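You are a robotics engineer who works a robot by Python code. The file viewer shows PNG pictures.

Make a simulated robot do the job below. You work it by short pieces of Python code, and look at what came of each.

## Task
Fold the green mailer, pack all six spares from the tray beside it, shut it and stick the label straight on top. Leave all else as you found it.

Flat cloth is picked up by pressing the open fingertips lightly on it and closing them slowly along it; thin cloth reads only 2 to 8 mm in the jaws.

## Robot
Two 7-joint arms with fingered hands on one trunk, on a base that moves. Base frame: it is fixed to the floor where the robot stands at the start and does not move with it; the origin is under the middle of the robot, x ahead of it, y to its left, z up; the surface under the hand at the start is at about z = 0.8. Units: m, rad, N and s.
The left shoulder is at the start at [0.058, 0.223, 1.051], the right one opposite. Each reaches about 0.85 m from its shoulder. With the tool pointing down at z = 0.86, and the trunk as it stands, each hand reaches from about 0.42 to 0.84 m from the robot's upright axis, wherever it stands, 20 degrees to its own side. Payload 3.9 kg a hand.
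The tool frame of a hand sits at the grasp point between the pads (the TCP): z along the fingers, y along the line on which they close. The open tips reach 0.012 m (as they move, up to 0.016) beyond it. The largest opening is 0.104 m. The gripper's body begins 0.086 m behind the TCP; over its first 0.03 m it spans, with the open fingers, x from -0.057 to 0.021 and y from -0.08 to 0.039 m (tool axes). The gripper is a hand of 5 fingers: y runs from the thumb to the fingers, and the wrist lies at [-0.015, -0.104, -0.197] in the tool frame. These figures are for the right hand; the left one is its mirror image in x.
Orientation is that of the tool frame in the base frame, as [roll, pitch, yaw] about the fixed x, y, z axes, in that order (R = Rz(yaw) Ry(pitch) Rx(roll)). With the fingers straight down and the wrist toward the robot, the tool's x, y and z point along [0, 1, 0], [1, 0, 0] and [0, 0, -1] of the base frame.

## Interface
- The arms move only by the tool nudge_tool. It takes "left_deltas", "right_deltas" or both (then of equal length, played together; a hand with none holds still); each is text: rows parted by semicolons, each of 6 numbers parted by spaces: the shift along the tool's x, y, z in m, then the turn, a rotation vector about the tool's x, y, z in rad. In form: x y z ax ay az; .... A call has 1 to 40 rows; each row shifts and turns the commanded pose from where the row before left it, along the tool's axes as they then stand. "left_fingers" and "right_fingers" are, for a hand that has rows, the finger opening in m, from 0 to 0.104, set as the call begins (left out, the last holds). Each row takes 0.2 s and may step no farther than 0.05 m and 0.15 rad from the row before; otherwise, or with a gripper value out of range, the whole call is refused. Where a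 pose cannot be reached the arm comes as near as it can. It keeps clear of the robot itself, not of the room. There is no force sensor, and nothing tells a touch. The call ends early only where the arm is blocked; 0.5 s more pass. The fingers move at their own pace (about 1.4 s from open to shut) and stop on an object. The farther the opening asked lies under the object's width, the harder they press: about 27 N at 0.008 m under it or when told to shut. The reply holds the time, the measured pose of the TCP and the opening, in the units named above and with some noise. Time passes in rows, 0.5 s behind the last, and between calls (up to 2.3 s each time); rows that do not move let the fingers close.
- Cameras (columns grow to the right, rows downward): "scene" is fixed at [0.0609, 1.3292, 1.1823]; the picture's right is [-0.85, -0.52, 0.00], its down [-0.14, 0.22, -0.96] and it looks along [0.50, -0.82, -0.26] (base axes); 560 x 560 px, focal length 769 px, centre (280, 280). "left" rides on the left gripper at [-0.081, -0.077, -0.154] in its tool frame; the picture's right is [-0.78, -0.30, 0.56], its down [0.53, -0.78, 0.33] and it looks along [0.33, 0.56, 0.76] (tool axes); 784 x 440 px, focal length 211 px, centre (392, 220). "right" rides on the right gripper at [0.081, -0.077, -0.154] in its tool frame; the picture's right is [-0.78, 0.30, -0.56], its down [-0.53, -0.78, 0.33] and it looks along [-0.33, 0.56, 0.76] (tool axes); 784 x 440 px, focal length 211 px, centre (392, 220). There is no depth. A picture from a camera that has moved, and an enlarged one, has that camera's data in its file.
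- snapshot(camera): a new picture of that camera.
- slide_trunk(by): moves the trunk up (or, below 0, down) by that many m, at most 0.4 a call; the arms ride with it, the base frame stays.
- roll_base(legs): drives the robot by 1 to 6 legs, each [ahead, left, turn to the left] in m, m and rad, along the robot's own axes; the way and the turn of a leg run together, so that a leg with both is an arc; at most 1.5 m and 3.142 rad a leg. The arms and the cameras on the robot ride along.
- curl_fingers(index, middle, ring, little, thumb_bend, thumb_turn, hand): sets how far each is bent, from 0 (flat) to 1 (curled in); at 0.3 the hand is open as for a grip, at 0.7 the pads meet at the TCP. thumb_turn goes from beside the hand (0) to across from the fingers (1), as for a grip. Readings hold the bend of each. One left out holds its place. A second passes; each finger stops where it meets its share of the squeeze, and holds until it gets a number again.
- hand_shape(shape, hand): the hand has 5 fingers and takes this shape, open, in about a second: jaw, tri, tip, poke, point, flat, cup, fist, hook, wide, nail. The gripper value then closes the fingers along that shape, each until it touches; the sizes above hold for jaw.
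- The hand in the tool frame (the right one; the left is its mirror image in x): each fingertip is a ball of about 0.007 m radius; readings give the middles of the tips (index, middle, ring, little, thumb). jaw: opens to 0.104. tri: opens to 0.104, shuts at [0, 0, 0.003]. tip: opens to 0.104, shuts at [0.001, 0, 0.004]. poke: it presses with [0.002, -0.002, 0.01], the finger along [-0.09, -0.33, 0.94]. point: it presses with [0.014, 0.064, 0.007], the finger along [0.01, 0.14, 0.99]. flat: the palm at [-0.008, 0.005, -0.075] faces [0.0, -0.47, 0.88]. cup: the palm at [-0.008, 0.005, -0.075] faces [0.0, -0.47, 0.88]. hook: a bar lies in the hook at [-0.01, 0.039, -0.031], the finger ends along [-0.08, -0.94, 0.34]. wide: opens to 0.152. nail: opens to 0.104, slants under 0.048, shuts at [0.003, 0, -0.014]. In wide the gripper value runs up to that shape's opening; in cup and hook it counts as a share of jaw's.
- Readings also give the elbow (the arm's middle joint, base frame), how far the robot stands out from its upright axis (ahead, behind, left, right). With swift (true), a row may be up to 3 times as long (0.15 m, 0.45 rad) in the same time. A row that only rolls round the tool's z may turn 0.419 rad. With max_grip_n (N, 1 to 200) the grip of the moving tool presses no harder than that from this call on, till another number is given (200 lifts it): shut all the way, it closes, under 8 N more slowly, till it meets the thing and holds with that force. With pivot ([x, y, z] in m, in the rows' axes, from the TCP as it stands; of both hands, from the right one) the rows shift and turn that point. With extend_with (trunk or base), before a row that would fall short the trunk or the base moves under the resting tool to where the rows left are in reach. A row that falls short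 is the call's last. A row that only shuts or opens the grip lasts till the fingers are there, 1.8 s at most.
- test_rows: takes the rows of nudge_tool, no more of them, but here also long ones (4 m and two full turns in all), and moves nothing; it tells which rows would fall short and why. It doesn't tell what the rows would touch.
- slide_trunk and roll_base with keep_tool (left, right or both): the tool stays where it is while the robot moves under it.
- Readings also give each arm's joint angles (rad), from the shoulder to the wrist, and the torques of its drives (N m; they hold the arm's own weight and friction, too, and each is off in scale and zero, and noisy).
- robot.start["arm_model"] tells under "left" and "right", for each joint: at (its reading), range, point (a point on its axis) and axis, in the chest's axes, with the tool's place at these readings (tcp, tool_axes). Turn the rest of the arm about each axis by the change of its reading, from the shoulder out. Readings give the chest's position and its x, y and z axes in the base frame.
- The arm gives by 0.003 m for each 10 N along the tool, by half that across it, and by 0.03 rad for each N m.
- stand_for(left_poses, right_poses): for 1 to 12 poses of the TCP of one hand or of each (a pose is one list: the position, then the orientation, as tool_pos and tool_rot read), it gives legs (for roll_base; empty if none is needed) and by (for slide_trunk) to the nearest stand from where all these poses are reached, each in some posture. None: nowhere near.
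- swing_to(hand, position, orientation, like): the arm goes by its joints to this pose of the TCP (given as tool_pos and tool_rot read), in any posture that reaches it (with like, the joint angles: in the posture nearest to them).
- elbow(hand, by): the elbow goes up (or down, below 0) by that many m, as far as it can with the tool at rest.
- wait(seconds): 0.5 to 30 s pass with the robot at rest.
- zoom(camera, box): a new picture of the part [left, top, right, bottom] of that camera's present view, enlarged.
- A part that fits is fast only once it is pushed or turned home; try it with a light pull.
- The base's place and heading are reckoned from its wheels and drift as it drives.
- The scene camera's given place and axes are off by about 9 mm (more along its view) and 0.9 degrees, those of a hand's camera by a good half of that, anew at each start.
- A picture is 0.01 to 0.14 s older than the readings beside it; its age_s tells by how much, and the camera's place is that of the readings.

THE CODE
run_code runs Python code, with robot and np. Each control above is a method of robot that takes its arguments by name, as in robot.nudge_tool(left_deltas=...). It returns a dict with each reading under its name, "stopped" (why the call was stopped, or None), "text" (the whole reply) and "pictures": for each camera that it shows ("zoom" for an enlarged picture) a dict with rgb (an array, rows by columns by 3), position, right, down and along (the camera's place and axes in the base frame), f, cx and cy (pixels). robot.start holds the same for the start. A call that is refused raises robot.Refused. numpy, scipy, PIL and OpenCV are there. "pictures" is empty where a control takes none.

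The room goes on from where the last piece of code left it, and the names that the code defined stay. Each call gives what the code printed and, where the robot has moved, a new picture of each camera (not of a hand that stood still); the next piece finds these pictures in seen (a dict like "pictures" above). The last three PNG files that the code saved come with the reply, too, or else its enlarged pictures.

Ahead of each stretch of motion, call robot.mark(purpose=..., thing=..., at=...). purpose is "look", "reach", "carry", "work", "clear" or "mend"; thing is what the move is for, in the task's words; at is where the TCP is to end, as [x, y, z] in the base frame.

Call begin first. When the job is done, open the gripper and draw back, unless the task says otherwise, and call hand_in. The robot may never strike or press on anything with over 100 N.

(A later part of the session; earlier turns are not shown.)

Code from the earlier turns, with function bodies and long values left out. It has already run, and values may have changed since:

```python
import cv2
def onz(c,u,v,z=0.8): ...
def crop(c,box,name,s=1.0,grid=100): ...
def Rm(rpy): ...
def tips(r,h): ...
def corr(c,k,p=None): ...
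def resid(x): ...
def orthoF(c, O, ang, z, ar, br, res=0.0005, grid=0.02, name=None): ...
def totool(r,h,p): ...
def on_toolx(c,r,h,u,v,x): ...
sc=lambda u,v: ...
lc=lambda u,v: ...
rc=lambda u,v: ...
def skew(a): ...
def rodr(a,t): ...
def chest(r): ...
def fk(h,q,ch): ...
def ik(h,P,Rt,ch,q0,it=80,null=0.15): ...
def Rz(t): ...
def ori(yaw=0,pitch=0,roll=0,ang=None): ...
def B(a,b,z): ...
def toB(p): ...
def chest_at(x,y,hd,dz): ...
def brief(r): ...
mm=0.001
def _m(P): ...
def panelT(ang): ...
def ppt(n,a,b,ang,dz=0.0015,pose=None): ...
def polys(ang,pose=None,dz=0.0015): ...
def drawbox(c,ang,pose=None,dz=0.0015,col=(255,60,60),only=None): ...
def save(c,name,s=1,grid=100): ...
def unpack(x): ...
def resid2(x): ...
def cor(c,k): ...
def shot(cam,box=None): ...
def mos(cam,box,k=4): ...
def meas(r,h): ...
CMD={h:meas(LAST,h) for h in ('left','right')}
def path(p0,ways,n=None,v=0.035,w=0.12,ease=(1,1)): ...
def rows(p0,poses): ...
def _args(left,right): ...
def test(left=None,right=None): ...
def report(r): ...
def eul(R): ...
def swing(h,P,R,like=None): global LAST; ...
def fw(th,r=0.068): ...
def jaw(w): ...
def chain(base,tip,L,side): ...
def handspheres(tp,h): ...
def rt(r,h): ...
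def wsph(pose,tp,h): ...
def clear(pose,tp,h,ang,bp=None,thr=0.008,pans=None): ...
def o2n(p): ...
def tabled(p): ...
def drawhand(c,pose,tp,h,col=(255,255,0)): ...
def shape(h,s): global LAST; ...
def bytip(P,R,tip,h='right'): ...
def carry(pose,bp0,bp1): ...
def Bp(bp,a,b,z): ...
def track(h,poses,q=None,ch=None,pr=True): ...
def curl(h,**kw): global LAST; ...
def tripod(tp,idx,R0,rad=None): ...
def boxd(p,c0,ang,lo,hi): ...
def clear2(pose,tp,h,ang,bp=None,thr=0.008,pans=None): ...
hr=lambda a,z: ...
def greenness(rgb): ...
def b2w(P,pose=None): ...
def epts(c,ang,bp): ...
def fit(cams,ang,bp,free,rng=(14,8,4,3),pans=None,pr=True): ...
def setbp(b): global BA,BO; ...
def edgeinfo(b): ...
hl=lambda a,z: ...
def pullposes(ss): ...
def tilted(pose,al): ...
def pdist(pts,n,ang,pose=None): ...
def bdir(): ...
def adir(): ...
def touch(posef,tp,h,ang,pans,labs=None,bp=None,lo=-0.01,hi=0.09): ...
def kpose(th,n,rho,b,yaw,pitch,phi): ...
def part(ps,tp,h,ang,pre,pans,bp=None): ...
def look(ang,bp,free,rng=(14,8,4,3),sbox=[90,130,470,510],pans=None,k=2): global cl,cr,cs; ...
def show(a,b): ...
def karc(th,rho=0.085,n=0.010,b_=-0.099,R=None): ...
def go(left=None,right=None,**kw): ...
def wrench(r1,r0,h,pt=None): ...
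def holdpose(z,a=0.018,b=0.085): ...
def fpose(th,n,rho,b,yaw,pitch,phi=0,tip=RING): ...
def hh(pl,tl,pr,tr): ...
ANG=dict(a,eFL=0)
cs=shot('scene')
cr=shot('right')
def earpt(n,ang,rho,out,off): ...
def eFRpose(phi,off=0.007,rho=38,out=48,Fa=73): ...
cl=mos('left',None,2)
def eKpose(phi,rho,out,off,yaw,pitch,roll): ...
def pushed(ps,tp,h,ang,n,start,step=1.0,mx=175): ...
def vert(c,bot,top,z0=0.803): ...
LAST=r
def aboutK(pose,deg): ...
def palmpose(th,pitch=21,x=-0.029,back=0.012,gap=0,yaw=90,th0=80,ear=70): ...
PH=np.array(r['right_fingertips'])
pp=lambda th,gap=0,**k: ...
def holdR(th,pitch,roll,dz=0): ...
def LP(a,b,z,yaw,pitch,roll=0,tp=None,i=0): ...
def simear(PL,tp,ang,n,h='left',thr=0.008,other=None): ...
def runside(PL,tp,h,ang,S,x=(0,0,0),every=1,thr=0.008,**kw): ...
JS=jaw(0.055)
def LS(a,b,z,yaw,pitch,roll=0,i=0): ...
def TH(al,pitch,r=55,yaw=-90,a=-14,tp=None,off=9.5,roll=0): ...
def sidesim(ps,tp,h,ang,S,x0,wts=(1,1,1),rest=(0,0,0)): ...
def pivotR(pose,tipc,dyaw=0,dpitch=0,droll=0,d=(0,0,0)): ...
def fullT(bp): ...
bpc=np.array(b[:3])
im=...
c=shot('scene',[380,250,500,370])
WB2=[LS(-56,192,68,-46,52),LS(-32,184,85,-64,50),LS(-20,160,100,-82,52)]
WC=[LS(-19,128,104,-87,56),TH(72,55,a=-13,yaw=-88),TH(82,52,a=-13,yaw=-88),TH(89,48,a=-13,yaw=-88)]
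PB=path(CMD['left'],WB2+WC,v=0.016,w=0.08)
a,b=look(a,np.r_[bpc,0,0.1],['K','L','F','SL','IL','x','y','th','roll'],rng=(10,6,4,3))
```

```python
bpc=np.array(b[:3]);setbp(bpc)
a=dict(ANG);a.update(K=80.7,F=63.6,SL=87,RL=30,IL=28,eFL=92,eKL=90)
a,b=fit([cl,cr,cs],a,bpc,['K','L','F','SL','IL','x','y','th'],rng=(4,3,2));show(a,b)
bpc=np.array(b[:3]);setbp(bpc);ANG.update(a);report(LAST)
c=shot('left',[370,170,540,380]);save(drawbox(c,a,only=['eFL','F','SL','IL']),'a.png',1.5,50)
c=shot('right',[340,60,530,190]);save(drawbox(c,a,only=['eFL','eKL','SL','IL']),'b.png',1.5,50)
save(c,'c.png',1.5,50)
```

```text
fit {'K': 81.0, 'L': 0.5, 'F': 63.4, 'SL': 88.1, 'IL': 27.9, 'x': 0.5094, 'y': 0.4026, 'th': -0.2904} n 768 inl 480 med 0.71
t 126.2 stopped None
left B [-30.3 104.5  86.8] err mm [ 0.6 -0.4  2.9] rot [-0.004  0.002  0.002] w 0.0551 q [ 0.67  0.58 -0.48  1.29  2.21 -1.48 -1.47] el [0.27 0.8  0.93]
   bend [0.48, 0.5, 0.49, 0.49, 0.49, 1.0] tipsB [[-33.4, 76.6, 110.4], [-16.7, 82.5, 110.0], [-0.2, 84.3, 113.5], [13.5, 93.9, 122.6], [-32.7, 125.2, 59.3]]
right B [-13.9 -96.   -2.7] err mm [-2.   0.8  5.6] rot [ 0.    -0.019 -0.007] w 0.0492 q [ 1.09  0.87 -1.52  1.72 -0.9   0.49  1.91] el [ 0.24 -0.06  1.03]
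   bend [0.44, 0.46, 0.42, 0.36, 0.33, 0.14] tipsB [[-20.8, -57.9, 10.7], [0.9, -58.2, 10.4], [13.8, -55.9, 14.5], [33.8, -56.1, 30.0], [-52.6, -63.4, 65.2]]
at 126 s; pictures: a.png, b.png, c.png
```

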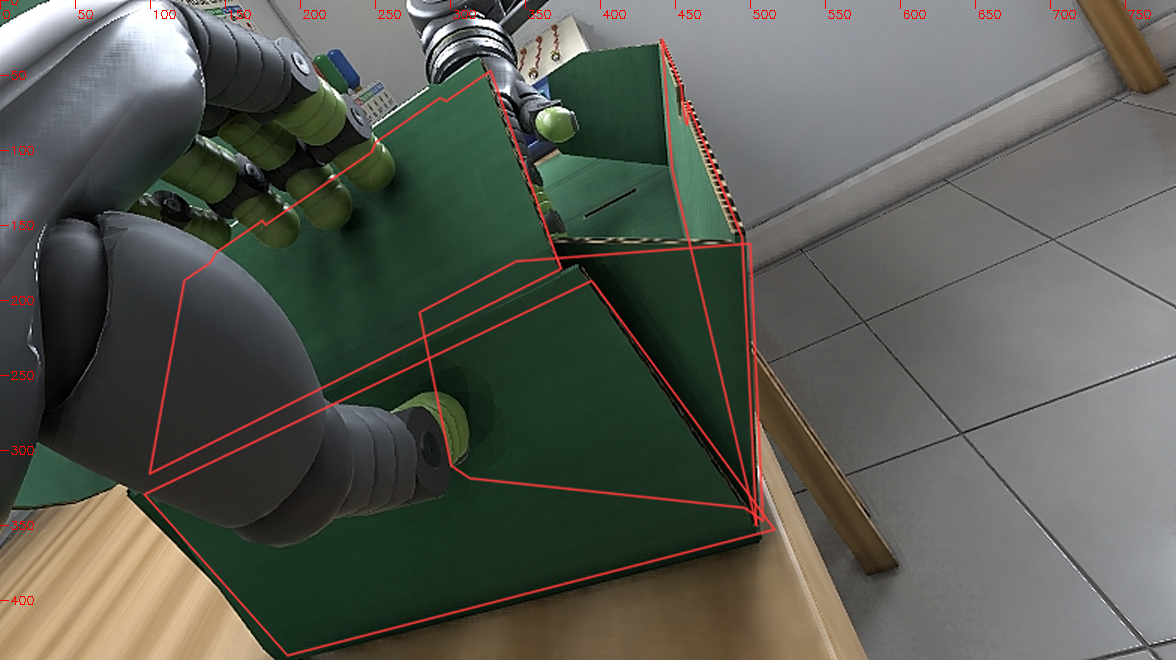

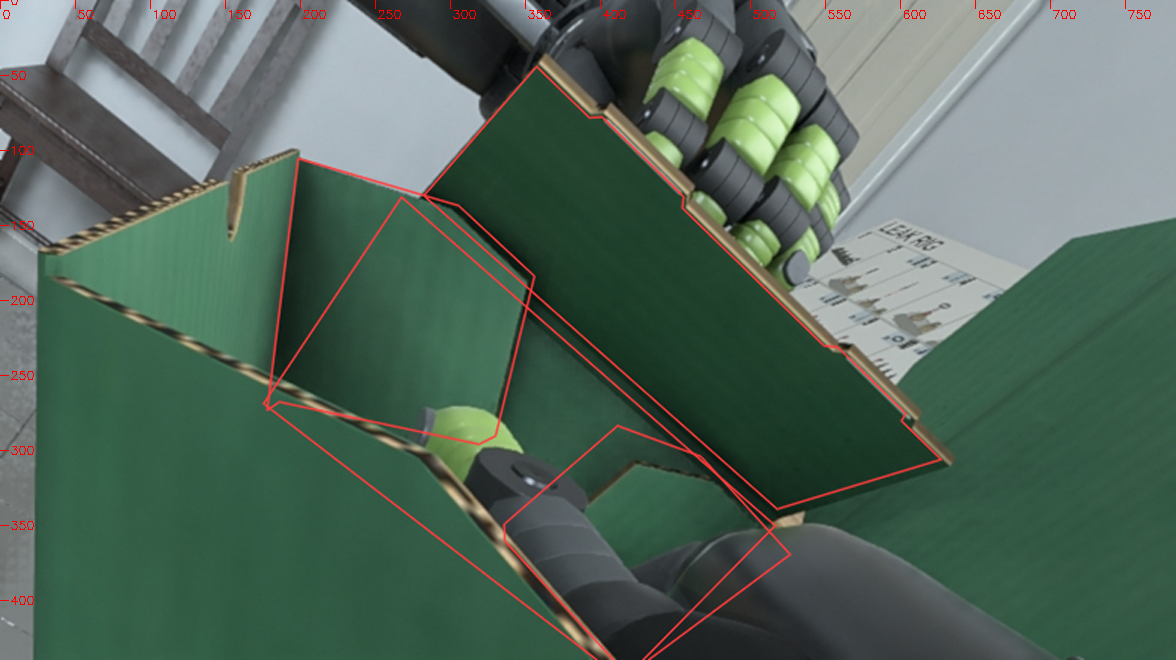

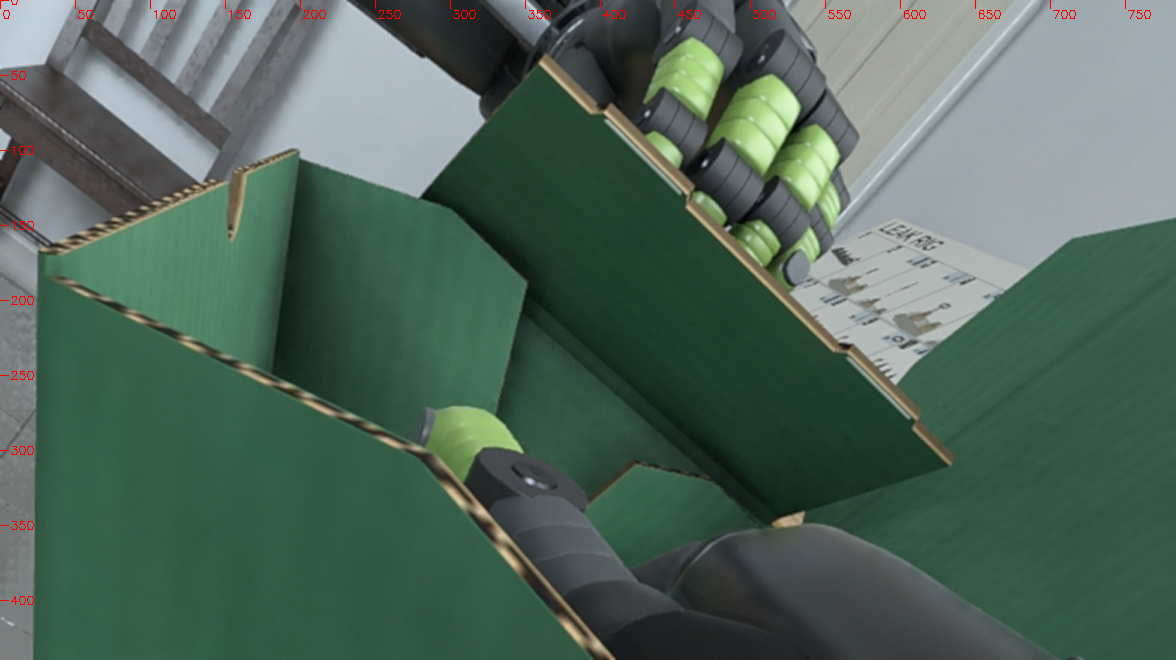

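```python
JS=np.array(LAST['left_fingertips'])*[-1,1,1];JS[1]=jaw(0.055)[1];print(JS)
def side2d(al,b1,b2):
    d=lambda x:np.array([np.cos(np.radians(x)),np.sin(np.radians(x))])
    h0=np.array([118.5,1.5]);h1=h0+71.2*d(al);h2=h1+6.3*d(al+b1)
    return h0,h1,h2,d(al),d(al-90),d(al+b1+b2),d(al+b1+b2-90)
def gripS(al,b1,b2,tp,r=55,press=0,a=-13,yaw=-89,h='left',offT=9.5,offF=9.3,zb=-2.4,pr=True,tp_i=(0,1)):
    h0,h1,h2,do,no,di,ni=side2d(al,b1,b2)
    T=h0+r*do+offT*no;f=tp[list(tp_i)].mean(0);D=np.hypot(*(f-tp[4])[1:])*1000
    base=h2+(offF-press)*ni;w=base-T;s=-(w@di)+np.sqrt(max((w@di)**2-(w@w-D*D),0))
    F=base+s*di;v=(f-tp[4])[1:]
    pitch=np.degrees(np.arctan2(F[1]-T[1],T[0]-F[0])+np.arctan2(v[1],v[0]))
    if pr: print('al',al,'psi',b1+b2,'T',T.round(1),'F',F.round(1),'s %.1f pitch %.1f'%(s,pitch))
    sg=1 if h=='left' else -1
    return bytip(B(a*mm,sg*T[0]*mm,(T[1]+zb)*mm),ori(yaw,pitch),tp[4],h)
for al,b1,b2 in ((88,30,28),(68,42,42),(88,40,43)):
    gripS(al,b1,b2,JS)
    for e in (80,90,100,114):
        a=dict(ANG);a.update(SL=al,RL=b1,IL=b2,eFL=e);p=ppt('eFL',-142.3,162,a,dz=0)
        print('   ear',e,(toB(p)*1000).round(1),[ (round(pdist(p[None],n,a)[0][0]*1000,1),int(pdist(p[None],n,a)[1][0])) for n in ('SL','IL')])
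im=c
for e,col in ((100,(255,0,0)),(110,(255,255,0))):
    a=dict(ANG);a['eKL']=e;im=drawbox(im,a,col=col,only=['eKL'])
save(im,'a.png',1.5,50)
```

```text
[[ 0.0061  0.0359  0.0047]
 [-0.0112  0.0343  0.0041]
 [-0.0278  0.0354 -0.0003]
 [-0.0425  0.0368 -0.0124]
 [ 0.0002 -0.0344  0.0028]]
al 88 psi 58 T [129.9  56.1] F [ 86.7 110.6] s 44.1 pitch 52.9
   ear 80 [-64.9 123.6  80.7] [(np.float64(8.5), -1), (np.float64(5.0), -1)]
   ear 90 [-64.3 115.5  81. ] [(np.float64(9.5), 1), (np.float64(0.0), -1)]
   ear 100 [-64.9 107.4  80.7] [(np.float64(14.6), 1), (np.float64(2.1), 1)]
   ear 114 [-67.9  96.6  79.2] [(np.float64(23.9), 1), (np.float64(9.4), 1)]
al 68 psi 84 T [147.9  48.9] F [105.4 104. ] s 47.5 pitch 53.6
   ear 80 [-64.9 123.6  80.7] [(np.float64(24.0), 1), (np.float64(0.9), 1)]
   ear 90 [-64.3 115.5  81. ] [(np.float64(31.2), 1), (np.float64(4.4), 1)]
   ear 100 [-64.9 107.4  80.7] [(np.float64(38.6), 1), (np.float64(8.5), 1)]
   ear 114 [-67.9  96.6  79.2] [(np.float64(48.1), 1), (np.float64(14.9), 1)]
al 88 psi 83 T [129.9  56.1] F [71.8 94.2] s 47.4 pitch 34.5
   ear 80 [-64.9 123.6  80.7] [(np.float64(8.5), -1), (np.float64(6.5), -1)]
   ear 90 [-64.3 115.5  81. ] [(np.float64(9.5), 1), (np.float64(1.9), -1)]
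   ear 100 [-64.9 107.4  80.7] [(np.float64(14.6), 1), (np.float64(0.3), -1)]
   ear 114 [-67.9  96.6  79.2] [(np.float64(23.9), 1), (np.float64(0.0), 1)]
at 126 s; pictures: a.png
```

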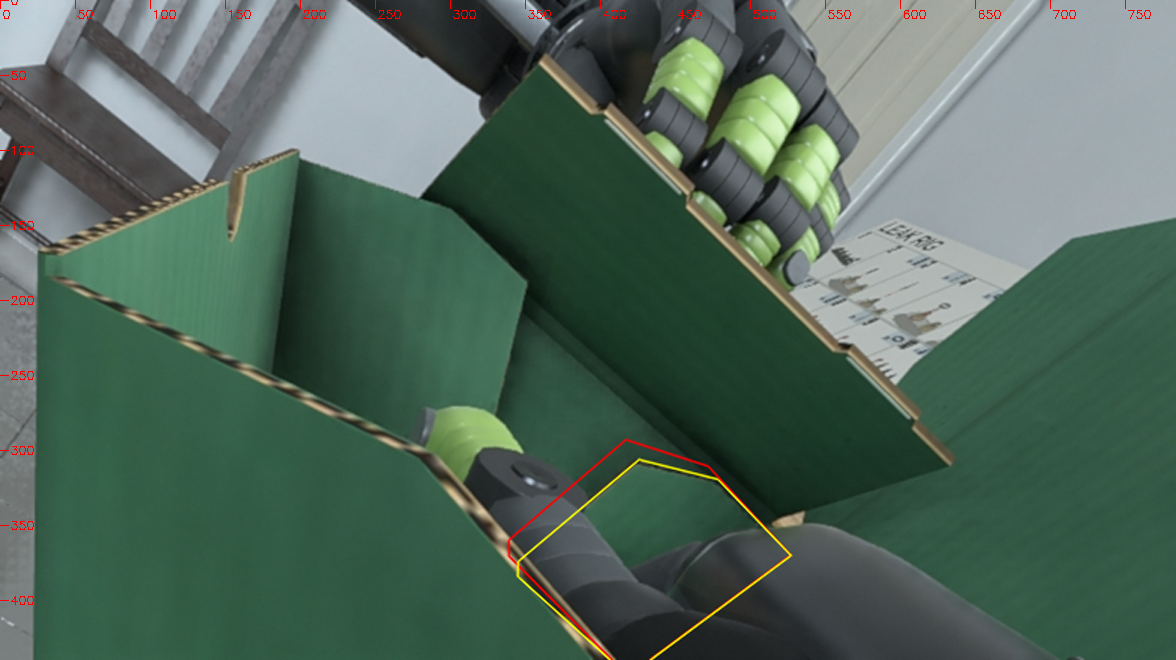

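```python
JS=jaw(0.055)
Wa=[gripS(79,33,32,JS,a=-24,yaw=-86),gripS(68,42,42,JS,press=0,a=-16),gripS(68,42,42,JS,press=4,a=-16)]
Wb=[gripS(79,41,43,JS,press=4,a=-16),gripS(89,40,43,JS,press=3,a=-16)]
PL=path(CMD['left'],Wa,n=5)+path(Wa[-1],Wb,n=6)
track('left',PL)
robot.mark(purpose='work',thing='left inner wall of the green mailer',at=[float(x) for x in PL[-1][0]])
t=test(PL,None)
if 'every row' in t['text']:
    r=go(PL,None)
    a=dict(ANG);a.update(SL=89,RL=40,IL=43,eFL=114,eKL=92,F=65)
    a,b=look(a,bpc,['K','L','F','IL','x','y','th'],rng=(6,4,3))
    c=shot('right',[340,60,530,190]);save(drawbox(c,a,b,only=['eFL','eKL','SL','IL']),'c.png',1.5,50)
```

```text
al 79 psi 65 T [138.3  53.7] F [ 99.3 110.8] s 44.4 pitch 56.9
al 68 psi 84 T [147.9  48.9] F [105.7 103.8] s 47.2 pitch 53.7
al 68 psi 84 T [147.9  48.9] F [102.4 101.1] s 48.9 pitch 50.1
al 79 psi 84 T [138.3  53.7] F [83.7 96.2] s 48.9 pitch 39.1
al 89 psi 83 T [129.   56.3] F [68.8 90.6] s 48.3 pitch 30.9
left ik err 0.0000 margin 0.26 q [ 0.82  0.55 -0.59  1.27  1.96 -1.54 -1.38] elbow [0.3  0.78 0.95] wrist [0.59 0.68 0.99]
every row is in reach
left fingertips at the last pose, as now bent (base frame): [[0.509, 0.472, 0.891], [0.526, 0.47, 0.891], [0.542, 0.466, 0.894], [0.557, 0.466, 0.906], [0.531, 0.53, 0.856]]
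t 128.9 stopped None
left B [-14.1 102.1  79. ] err mm [1.1 2.2 5.1] rot [-0.006  0.007 -0.002] w 0.0545 q [ 0.85  0.57 -0.65  1.27  2.01 -1.51 -1.38] el [0.31 0.79 0.96]
   bend [0.49, 0.49, 0.49, 0.49, 0.5, 1.0] tipsB [[-19.1, 70.7, 92.9], [-3.0, 71.0, 94.0], [14.3, 72.7, 97.7], [28.8, 78.1, 108.9], [-14.9, 130.1, 58.8]]
right B [-12.4 -96.   -2.6] err mm [-0.5  0.8  5.7] rot [ 0.003 -0.023 -0.008] w 0.0492 q [ 1.09  0.87 -1.52  1.71 -0.9   0.48  1.91] el [ 0.24 -0.06  1.03]
   bend [0.44, 0.43, 0.42, 0.36, 0.33, 0.14] tipsB [[-19.3, -57.9, 10.6], [-0.2, -55.9, 10.8], [14.8, -55.7, 14.4], [35.1, -56.1, 30.2], [-51.4, -63.2, 65.1]]
EXTRA ["left joints allow a turn about the tool's z of: [1.745, -4.014]"]
fit {'K': 79.4, 'L': 1.5, 'F': 72.2, 'IL': 40.2, 'x': 0.508, 'y': 0.4016, 'th': -0.2842} n 765 inl 431 med 0.79
centre depth 73.9 lateral -293.9 turn vs table -4.4
at 129 s; pictures: scene, left, a.png, b.png, c.png
```

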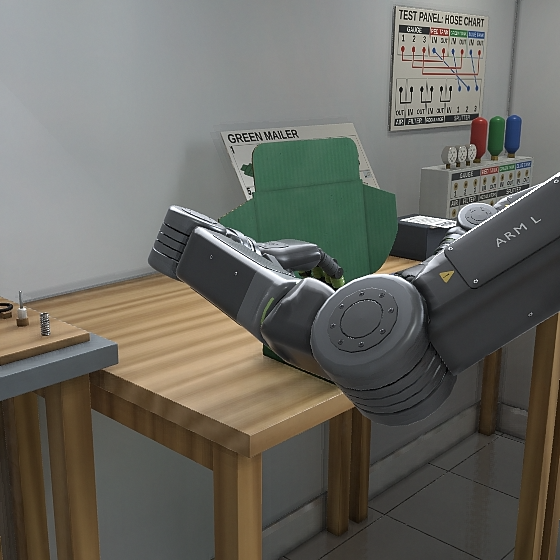

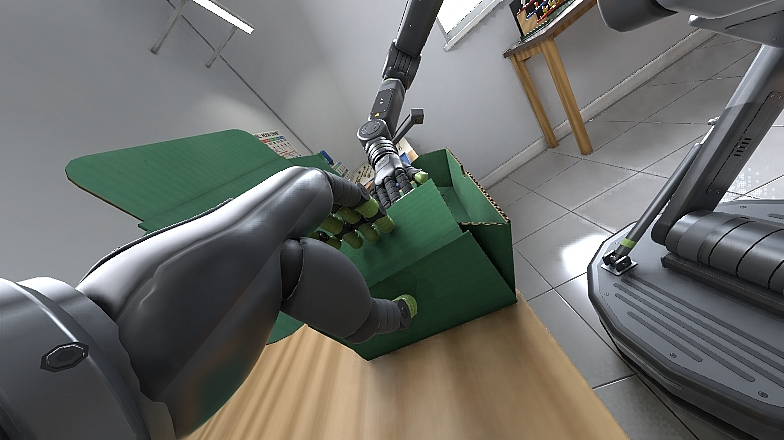

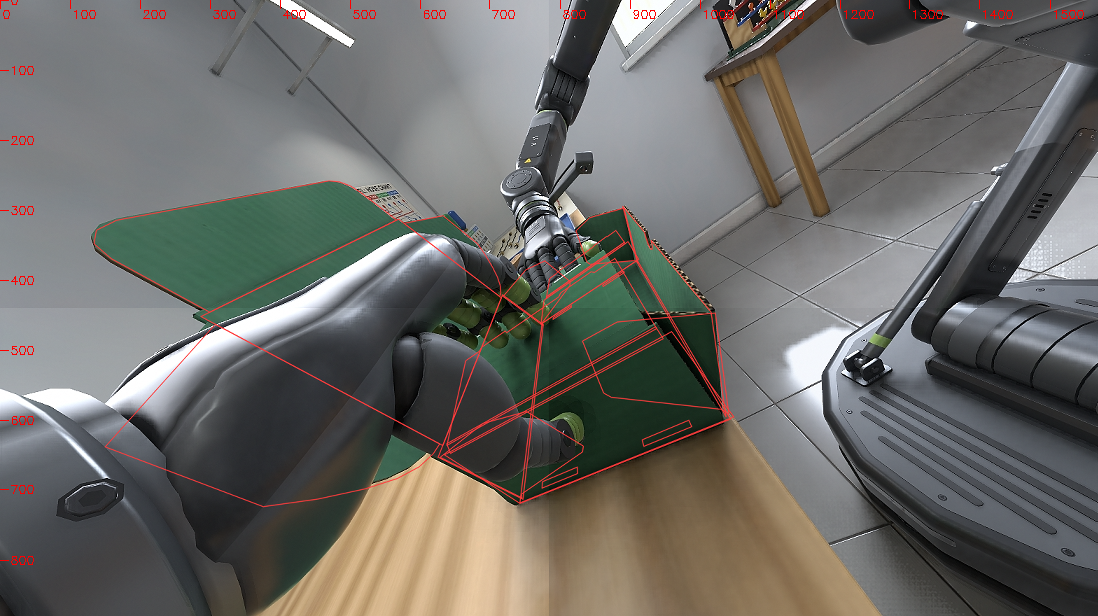

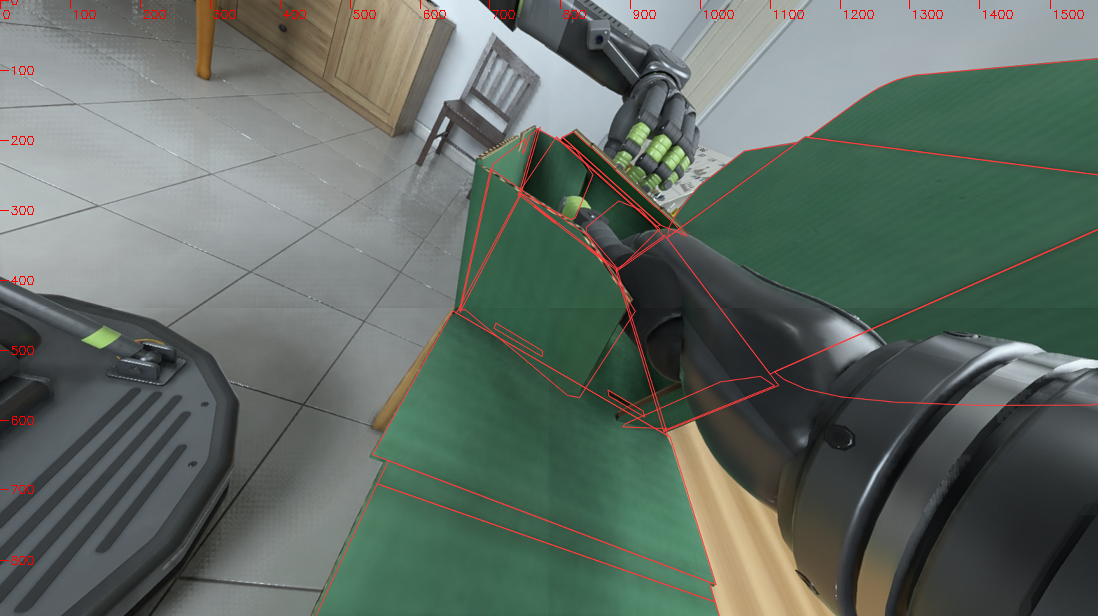

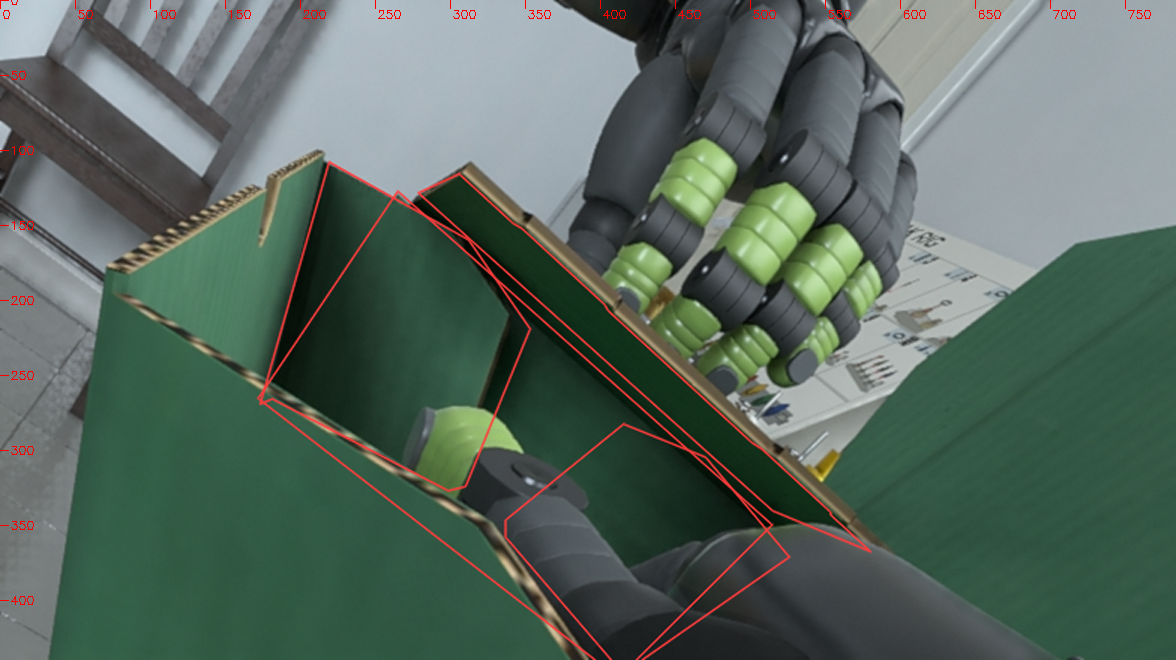

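```python
bpc=np.array(b[:3]);setbp(bpc);ANG.update(a);ANG.update(F=70,K=80)
def bright(c,g=0.5):
    d=dict(c);d['rgb']=(255*(c['rgb']/255.)**g).astype(np.uint8);return d
c=shot('right',[385,95,515,180]);im=bright(c,0.45);save(im,'a.png',1.5,50)
for e,col in ((90,(255,0,0)),(110,(255,255,0)),(130,(0,255,255))):
    a=dict(ANG);a['eKL']=e;im=drawbox(im,a,col=col,only=['eKL'])
save(im,'b.png',1.5,50)
```

```text
at 129 s; pictures: a.png, b.png
```

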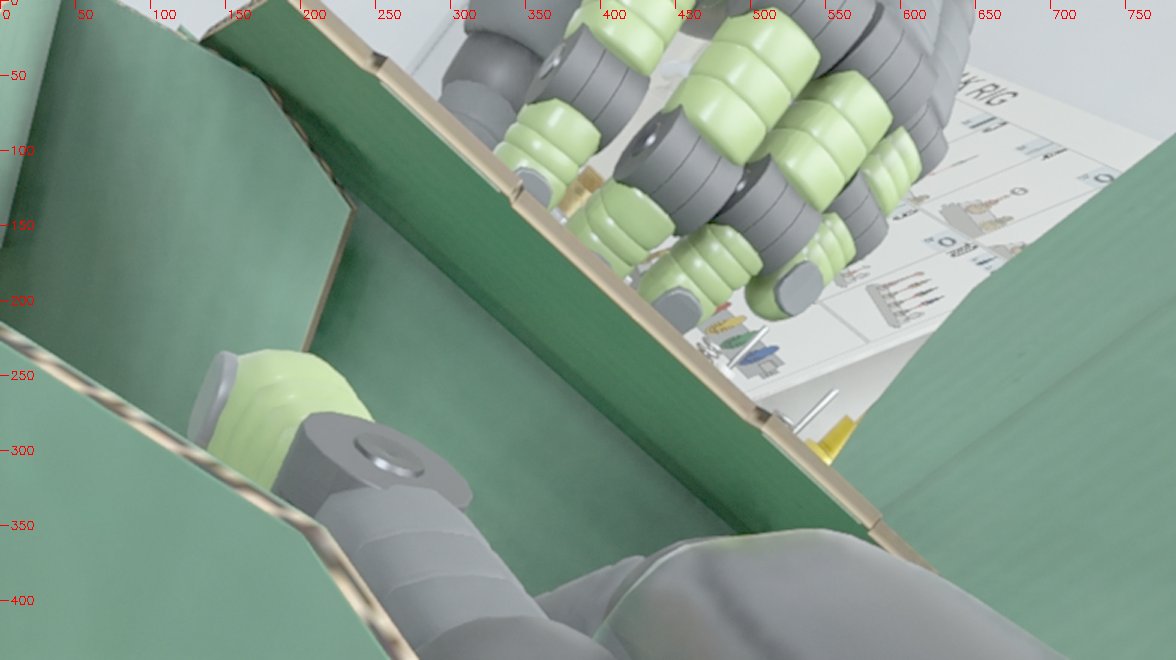

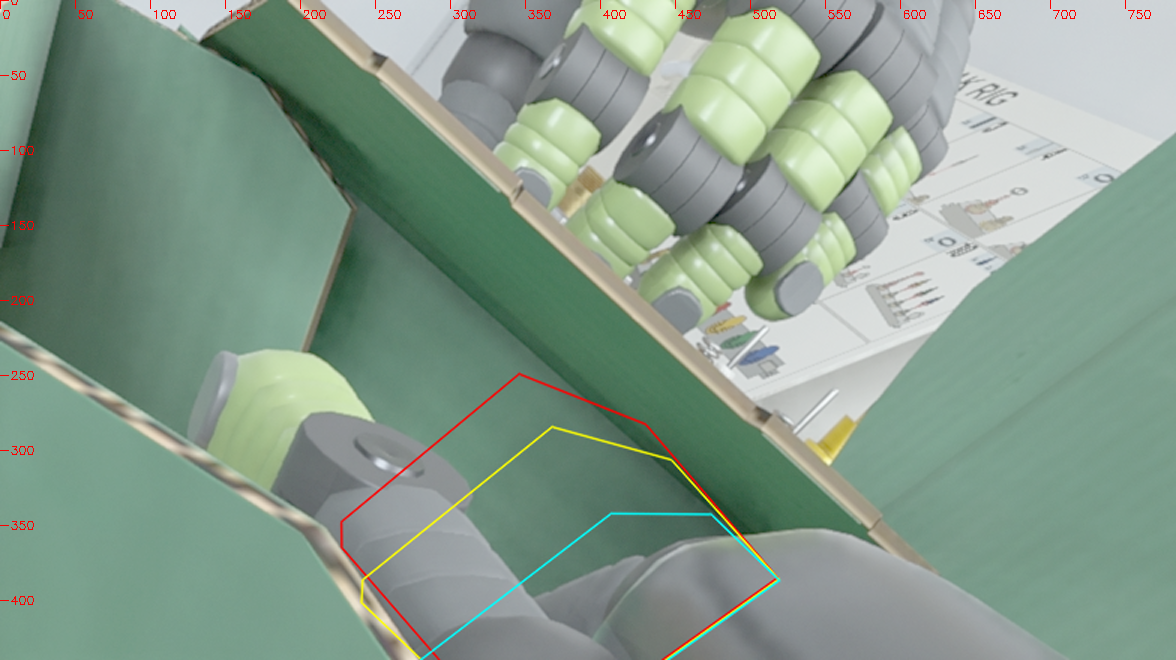

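```python
def stretch(c,box=None,lo=2,hi=98):
    d=dict(c);im=c['rgb'].astype(float);s=im if box is None else im[box[1]:box[3],box[0]:box[2]]
    a,b_=np.percentile(s,lo,axis=(0,1)),np.percentile(s,hi,axis=(0,1));m=(b_-a).max()
    d['rgb']=np.clip((im-a)/m*200+30,0,255).astype(np.uint8);return d
cs_=[shot('right',[410,115,490,175]) for i in range(4)];c=cs_[0];c['rgb']=np.mean([x['rgb'] for x in cs_],0).astype(np.uint8)
save(stretch(c,[280,130,420,260]),'a.png',1.5,50)
c=shot('left',[250,260,440,380]);save(drawbox(bright(c),ANG,only=['eKL','SL']),'b.png',1.5,50)
c=shot('scene',[230,280,350,400]);save(bright(c,0.7),'c.png',1.5,50)
```

```text
at 129 s; pictures: a.png, b.png, c.png
```

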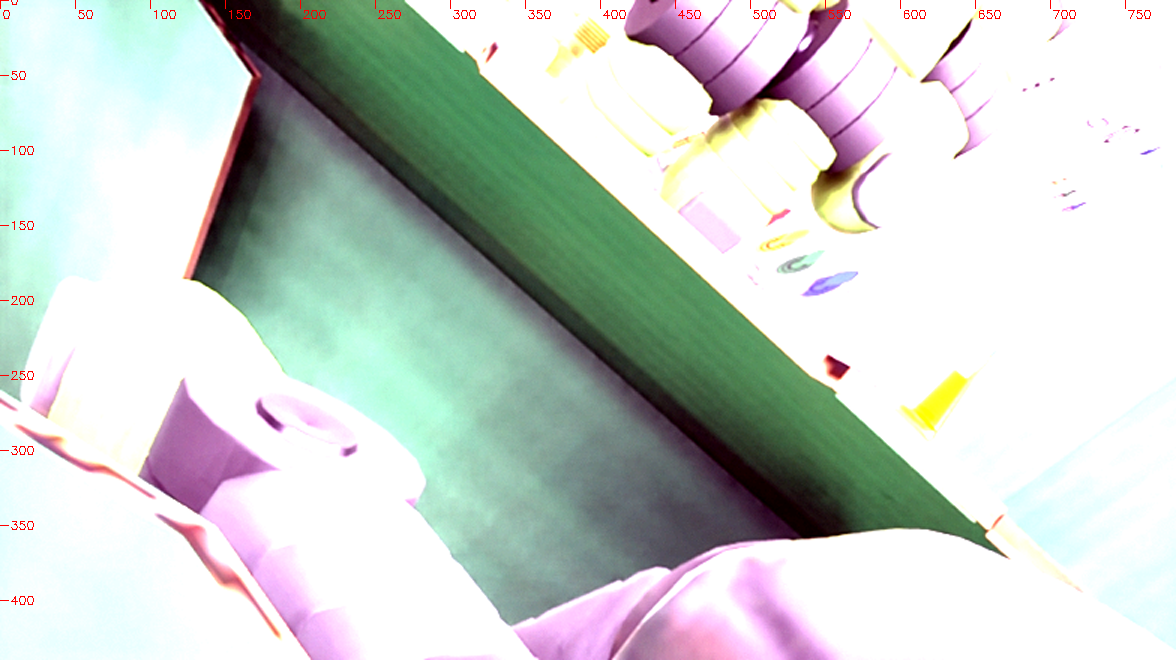

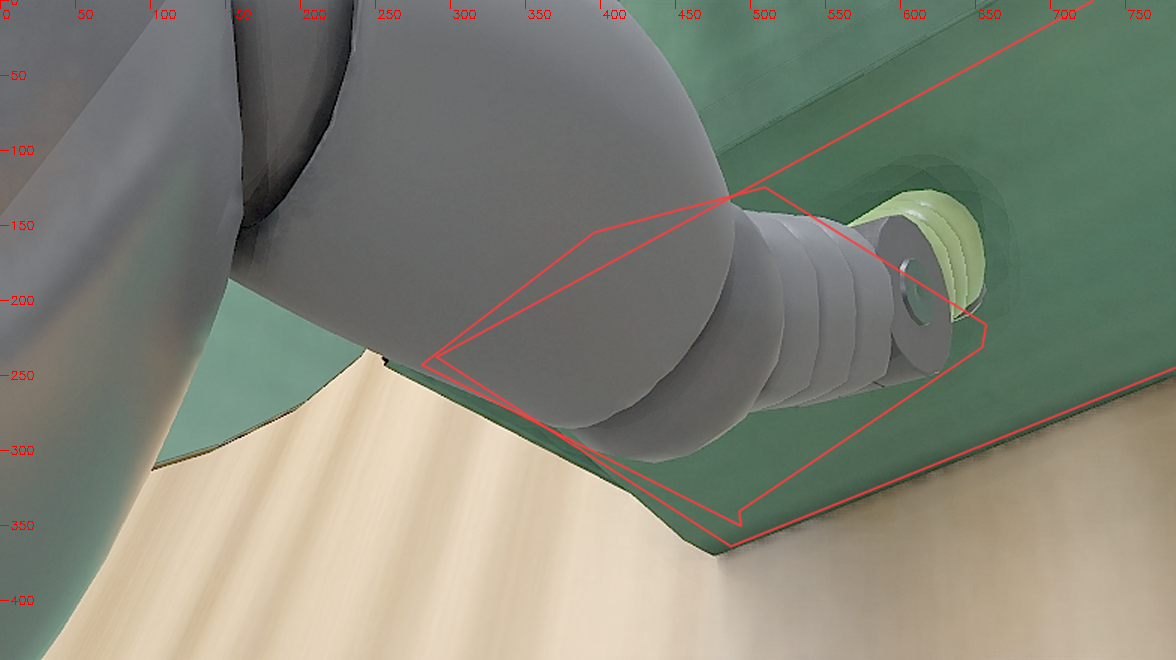

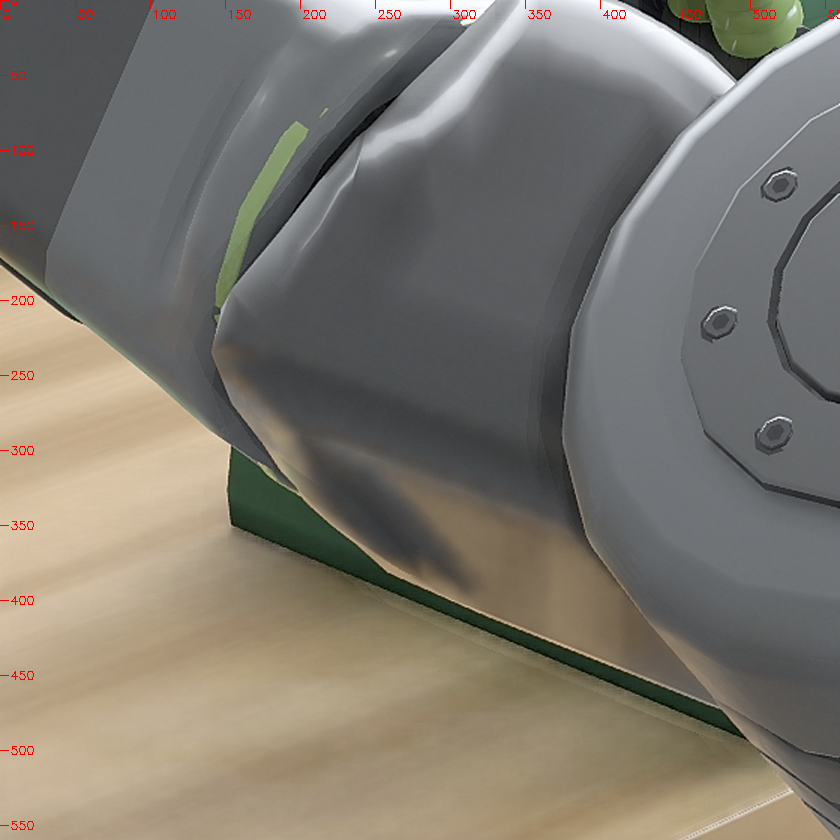

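```python
cs_=[shot('right',[385,105,515,178]) for i in range(8)];c=dict(cs_[0]);I=np.mean([x['rgb'].astype(float) for x in cs_],0)
G=I.mean(2);Hp=G-cv2.GaussianBlur(G,(0,0),5);RG=(I[...,0]-I[...,1]*0.6);RG=RG-cv2.GaussianBlur(RG,(0,0),5)
c['rgb']=np.clip(np.stack([Hp*25+128]*3,-1),0,255).astype(np.uint8)
a=dict(ANG);a['eKL']=90
crop(c,[200,130,620,440],'a.png',2.5,50)
crop(drawbox(c,a,only=['eKL','SL','K']),[200,130,620,440],'b.png',2.5,50)
print(toB(c['position']))
```

```text
[-0.0861 -0.2328  0.099 ]
at 129 s; pictures: a.png, b.png
```

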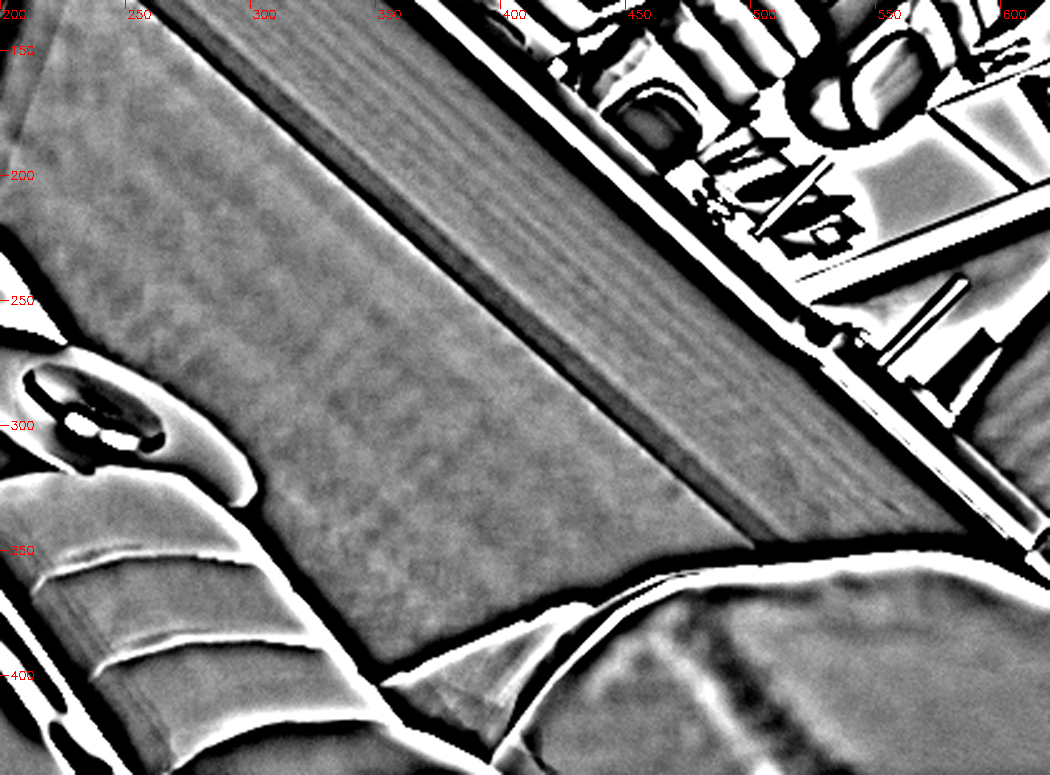

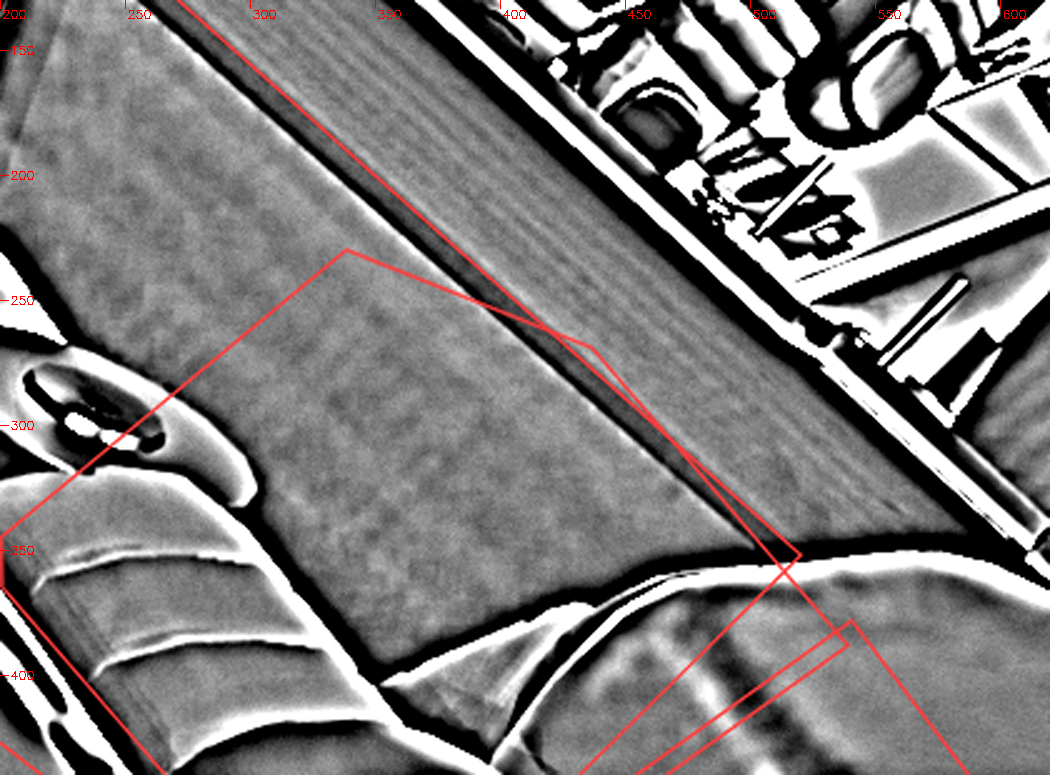

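```python
cs_=[shot('left',[300,255,470,370]) for i in range(6)];c=dict(cs_[0]);I=np.mean([x['rgb'].astype(float) for x in cs_],0)
G=I.mean(2);Hp=G-cv2.GaussianBlur(G,(0,0),5)
c['rgb']=np.clip(np.stack([Hp*20+128]*3,-1),0,255).astype(np.uint8)
a=dict(ANG);a['eKL']=86
save(drawbox(c,a,only=['eKL']),'a.png',1.5,50)
c=shot('left',[410,180,540,320]);im=bright(c,0.7)
for e,col in ((86,(255,0,0)),(90,(255,255,0))):
    a=dict(ANG);a['SL']=e;im=drawbox(im,a,col=col,only=['SL'],dz=-0.0015)
im=drawbox(im,ANG,col=(0,255,255),only=['F','eFL'],dz=-0.0015)
save(im,'b.png',1.8,50)
```

```text
at 129 s; pictures: a.png, b.png
```

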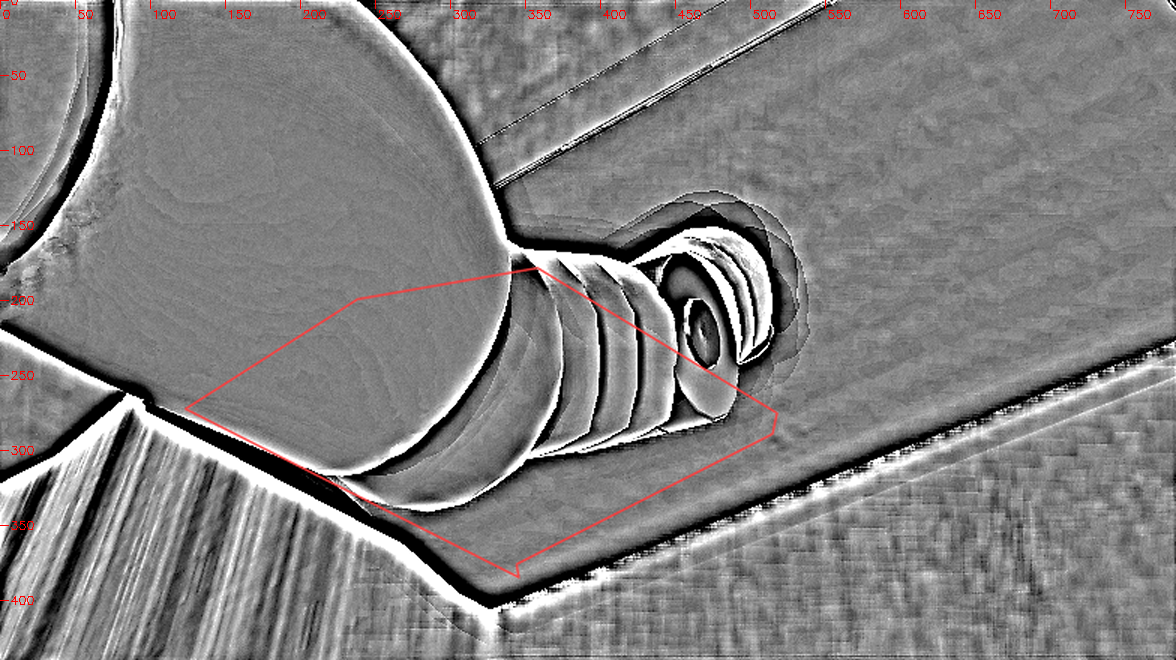

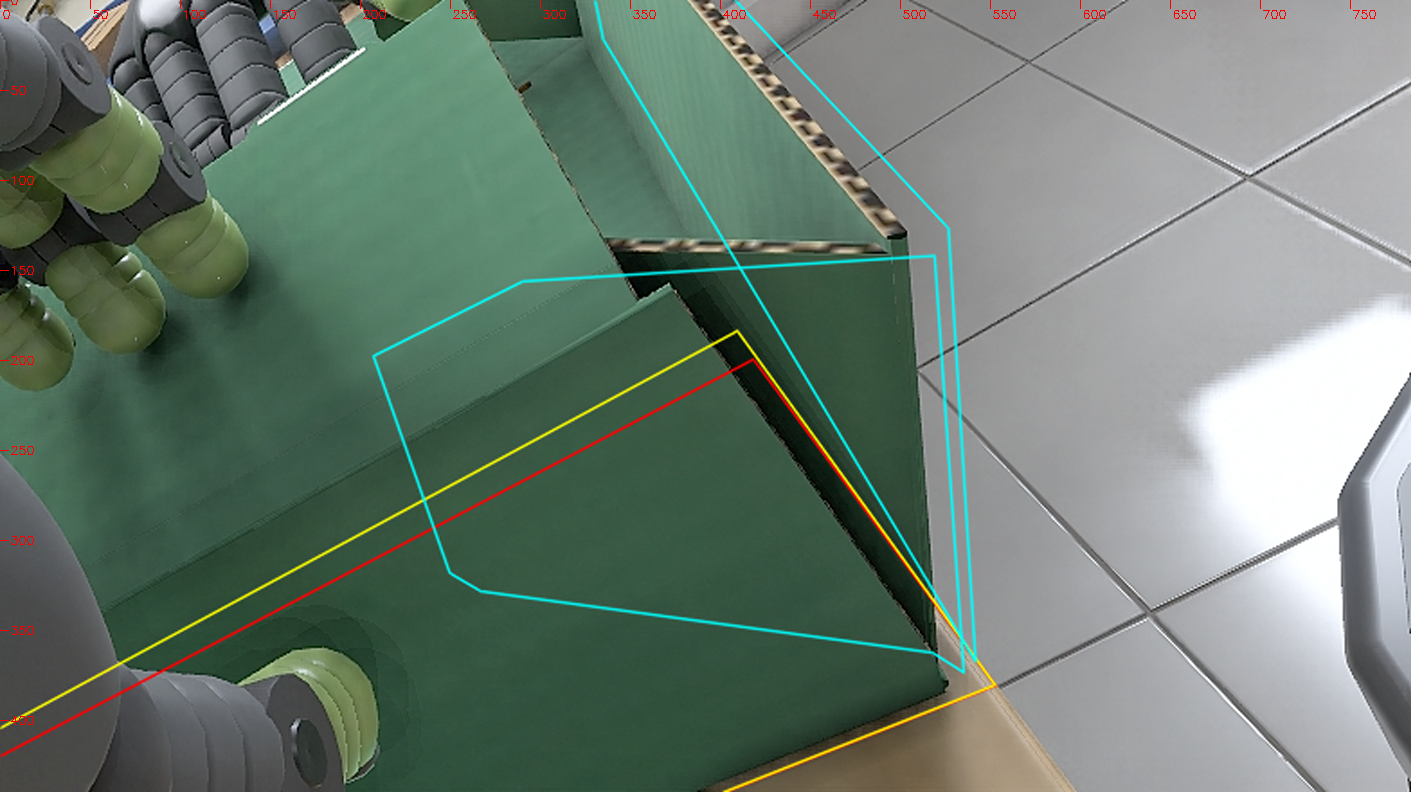

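```python
print(toB(c['position']))
for n,uv,z in (('bottom front corner',(945,688),0.8015),('top front corner',(670,286),0.8727),('top edge pt',(110,607),0.8727),('bottom edge pt',(700,790),0.8015),('F top corner',(906,236),0.868),('ear hinge top',(890,256),0.866)):
    print(n,(toB(onz(c,uv[0]/1.8,uv[1]/1.8,z))*1000).round(1))
report(LAST)
```

```text
[-0.0872  0.2307  0.1628]
bottom front corner [-72.6 118.    1.5]
top front corner [-74.  107.2  72.7]
top edge pt [ 17.2 108.2  72.7]
bottom edge pt [-36.2 118.5   1.5]
F top corner [-98.2 114.   68. ]
ear hinge top [-95.8 113.2  66. ]
t 128.9 stopped None
left B [-12.5 103.5  79. ] err mm [1.1 2.1 5.1] rot [-0.006  0.007 -0.002] w 0.0545 q [ 0.85  0.57 -0.65  1.27  2.01 -1.51 -1.38] el [0.31 0.79 0.96]
   bend [0.49, 0.49, 0.49, 0.49, 0.5, 1.0] tipsB [[-17.7, 72.1, 92.9], [-1.6, 72.3, 94.0], [15.8, 73.9, 97.7], [30.3, 79.2, 108.9], [-13.0, 131.5, 58.8]]
right B [-12.  -94.6  -2.6] err mm [-0.5  0.9  5.7] rot [ 0.003 -0.023 -0.008] w 0.0492 q [ 1.09  0.87 -1.52  1.71 -0.9   0.48  1.91] el [ 0.24 -0.06  1.03]
   bend [0.44, 0.43, 0.42, 0.36, 0.33, 0.14] tipsB [[-18.7, -56.4, 10.6], [0.4, -54.6, 10.8], [15.5, -54.5, 14.4], [35.8, -54.9, 30.2], [-50.8, -61.5, 65.1]]
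at 129 s; pictures: none, as the robot has not moved
```

```python
bpc=bpc+np.r_[(0.002*adir()-0.0012*bdir())[:2],0];setbp(bpc)
cur=CMD['left'];f0=toB(cur[0]+cur[1]@(JS[:2].mean(0)*[-1,1,1]))*1000;print(f0)
J45=jaw(0.045)
tg=bytip(B(f0[0]*mm,(f0[1]+10)*mm,(f0[2]+0.5)*mm),ori(-89,36),J45[:2].mean(0),'left')
print((toB(tg[0]+(J45*[-1,1,1])@tg[1].T)*1000).round(1))
PL=path(cur,[tg],n=3)
robot.mark(purpose='mend',thing='left side wall of the green mailer',at=[float(x) for x in tg[0]])
r=go(PL,None,left_fingers=0.045)
c=shot('right',[385,95,515,180]);save(bright(c,0.45),'a.png',1.5,50)
c=shot('left',[410,180,540,320]);a=dict(ANG);a['SL']=90;save(drawbox(bright(c,0.7),a,only=['SL','F','eFL'],dz=-0.0015),'b.png',1.8,50)
```

```text
[-12.6314  71.4479  88.151 ]
[[-21.2  81.6  88.8]
 [ -4.1  81.3  88.5]
 [ 12.2  83.2  92.3]
 [ 26.9  92.4 104.6]
 [-16.3 130.2  54.9]]
t 130.1 stopped None
left B [-12.7 107.7  78.6] err mm [2.9 0.5 4. ] rot [-0.003  0.002  0.006] w 0.0443 q [ 0.83  0.56 -0.61  1.21  2.07 -1.54 -1.44] el [0.3  0.79 0.96]
   bend [0.53, 0.53, 0.52, 0.52, 0.53, 1.0] tipsB [[-19.1, 82.2, 92.9], [-1.5, 81.2, 93.6], [15.5, 84.1, 96.5], [29.5, 89.4, 107.9], [-13.0, 130.9, 58.7]]
right B [-14.1 -93.2  -2.2] err mm [-0.7  1.   6.1] rot [-0.003 -0.022 -0.006] w 0.0492 q [ 1.08  0.87 -1.51  1.71 -0.9   0.49  1.9 ] el [ 0.24 -0.06  1.03]
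   bend [0.44, 0.46, 0.42, 0.36, 0.33, 0.14] tipsB [[-20.7, -55.1, 11.3], [-1.8, -56.3, 10.8], [13.7, -52.9, 15.1], [33.8, -53.8, 30.8], [-52.8, -60.5, 65.7]]
EXTRA ["left joints allow a turn about the tool's z of: [1.745, -4.189]"]
at 130 s; pictures: scene, left, a.png, b.png
```

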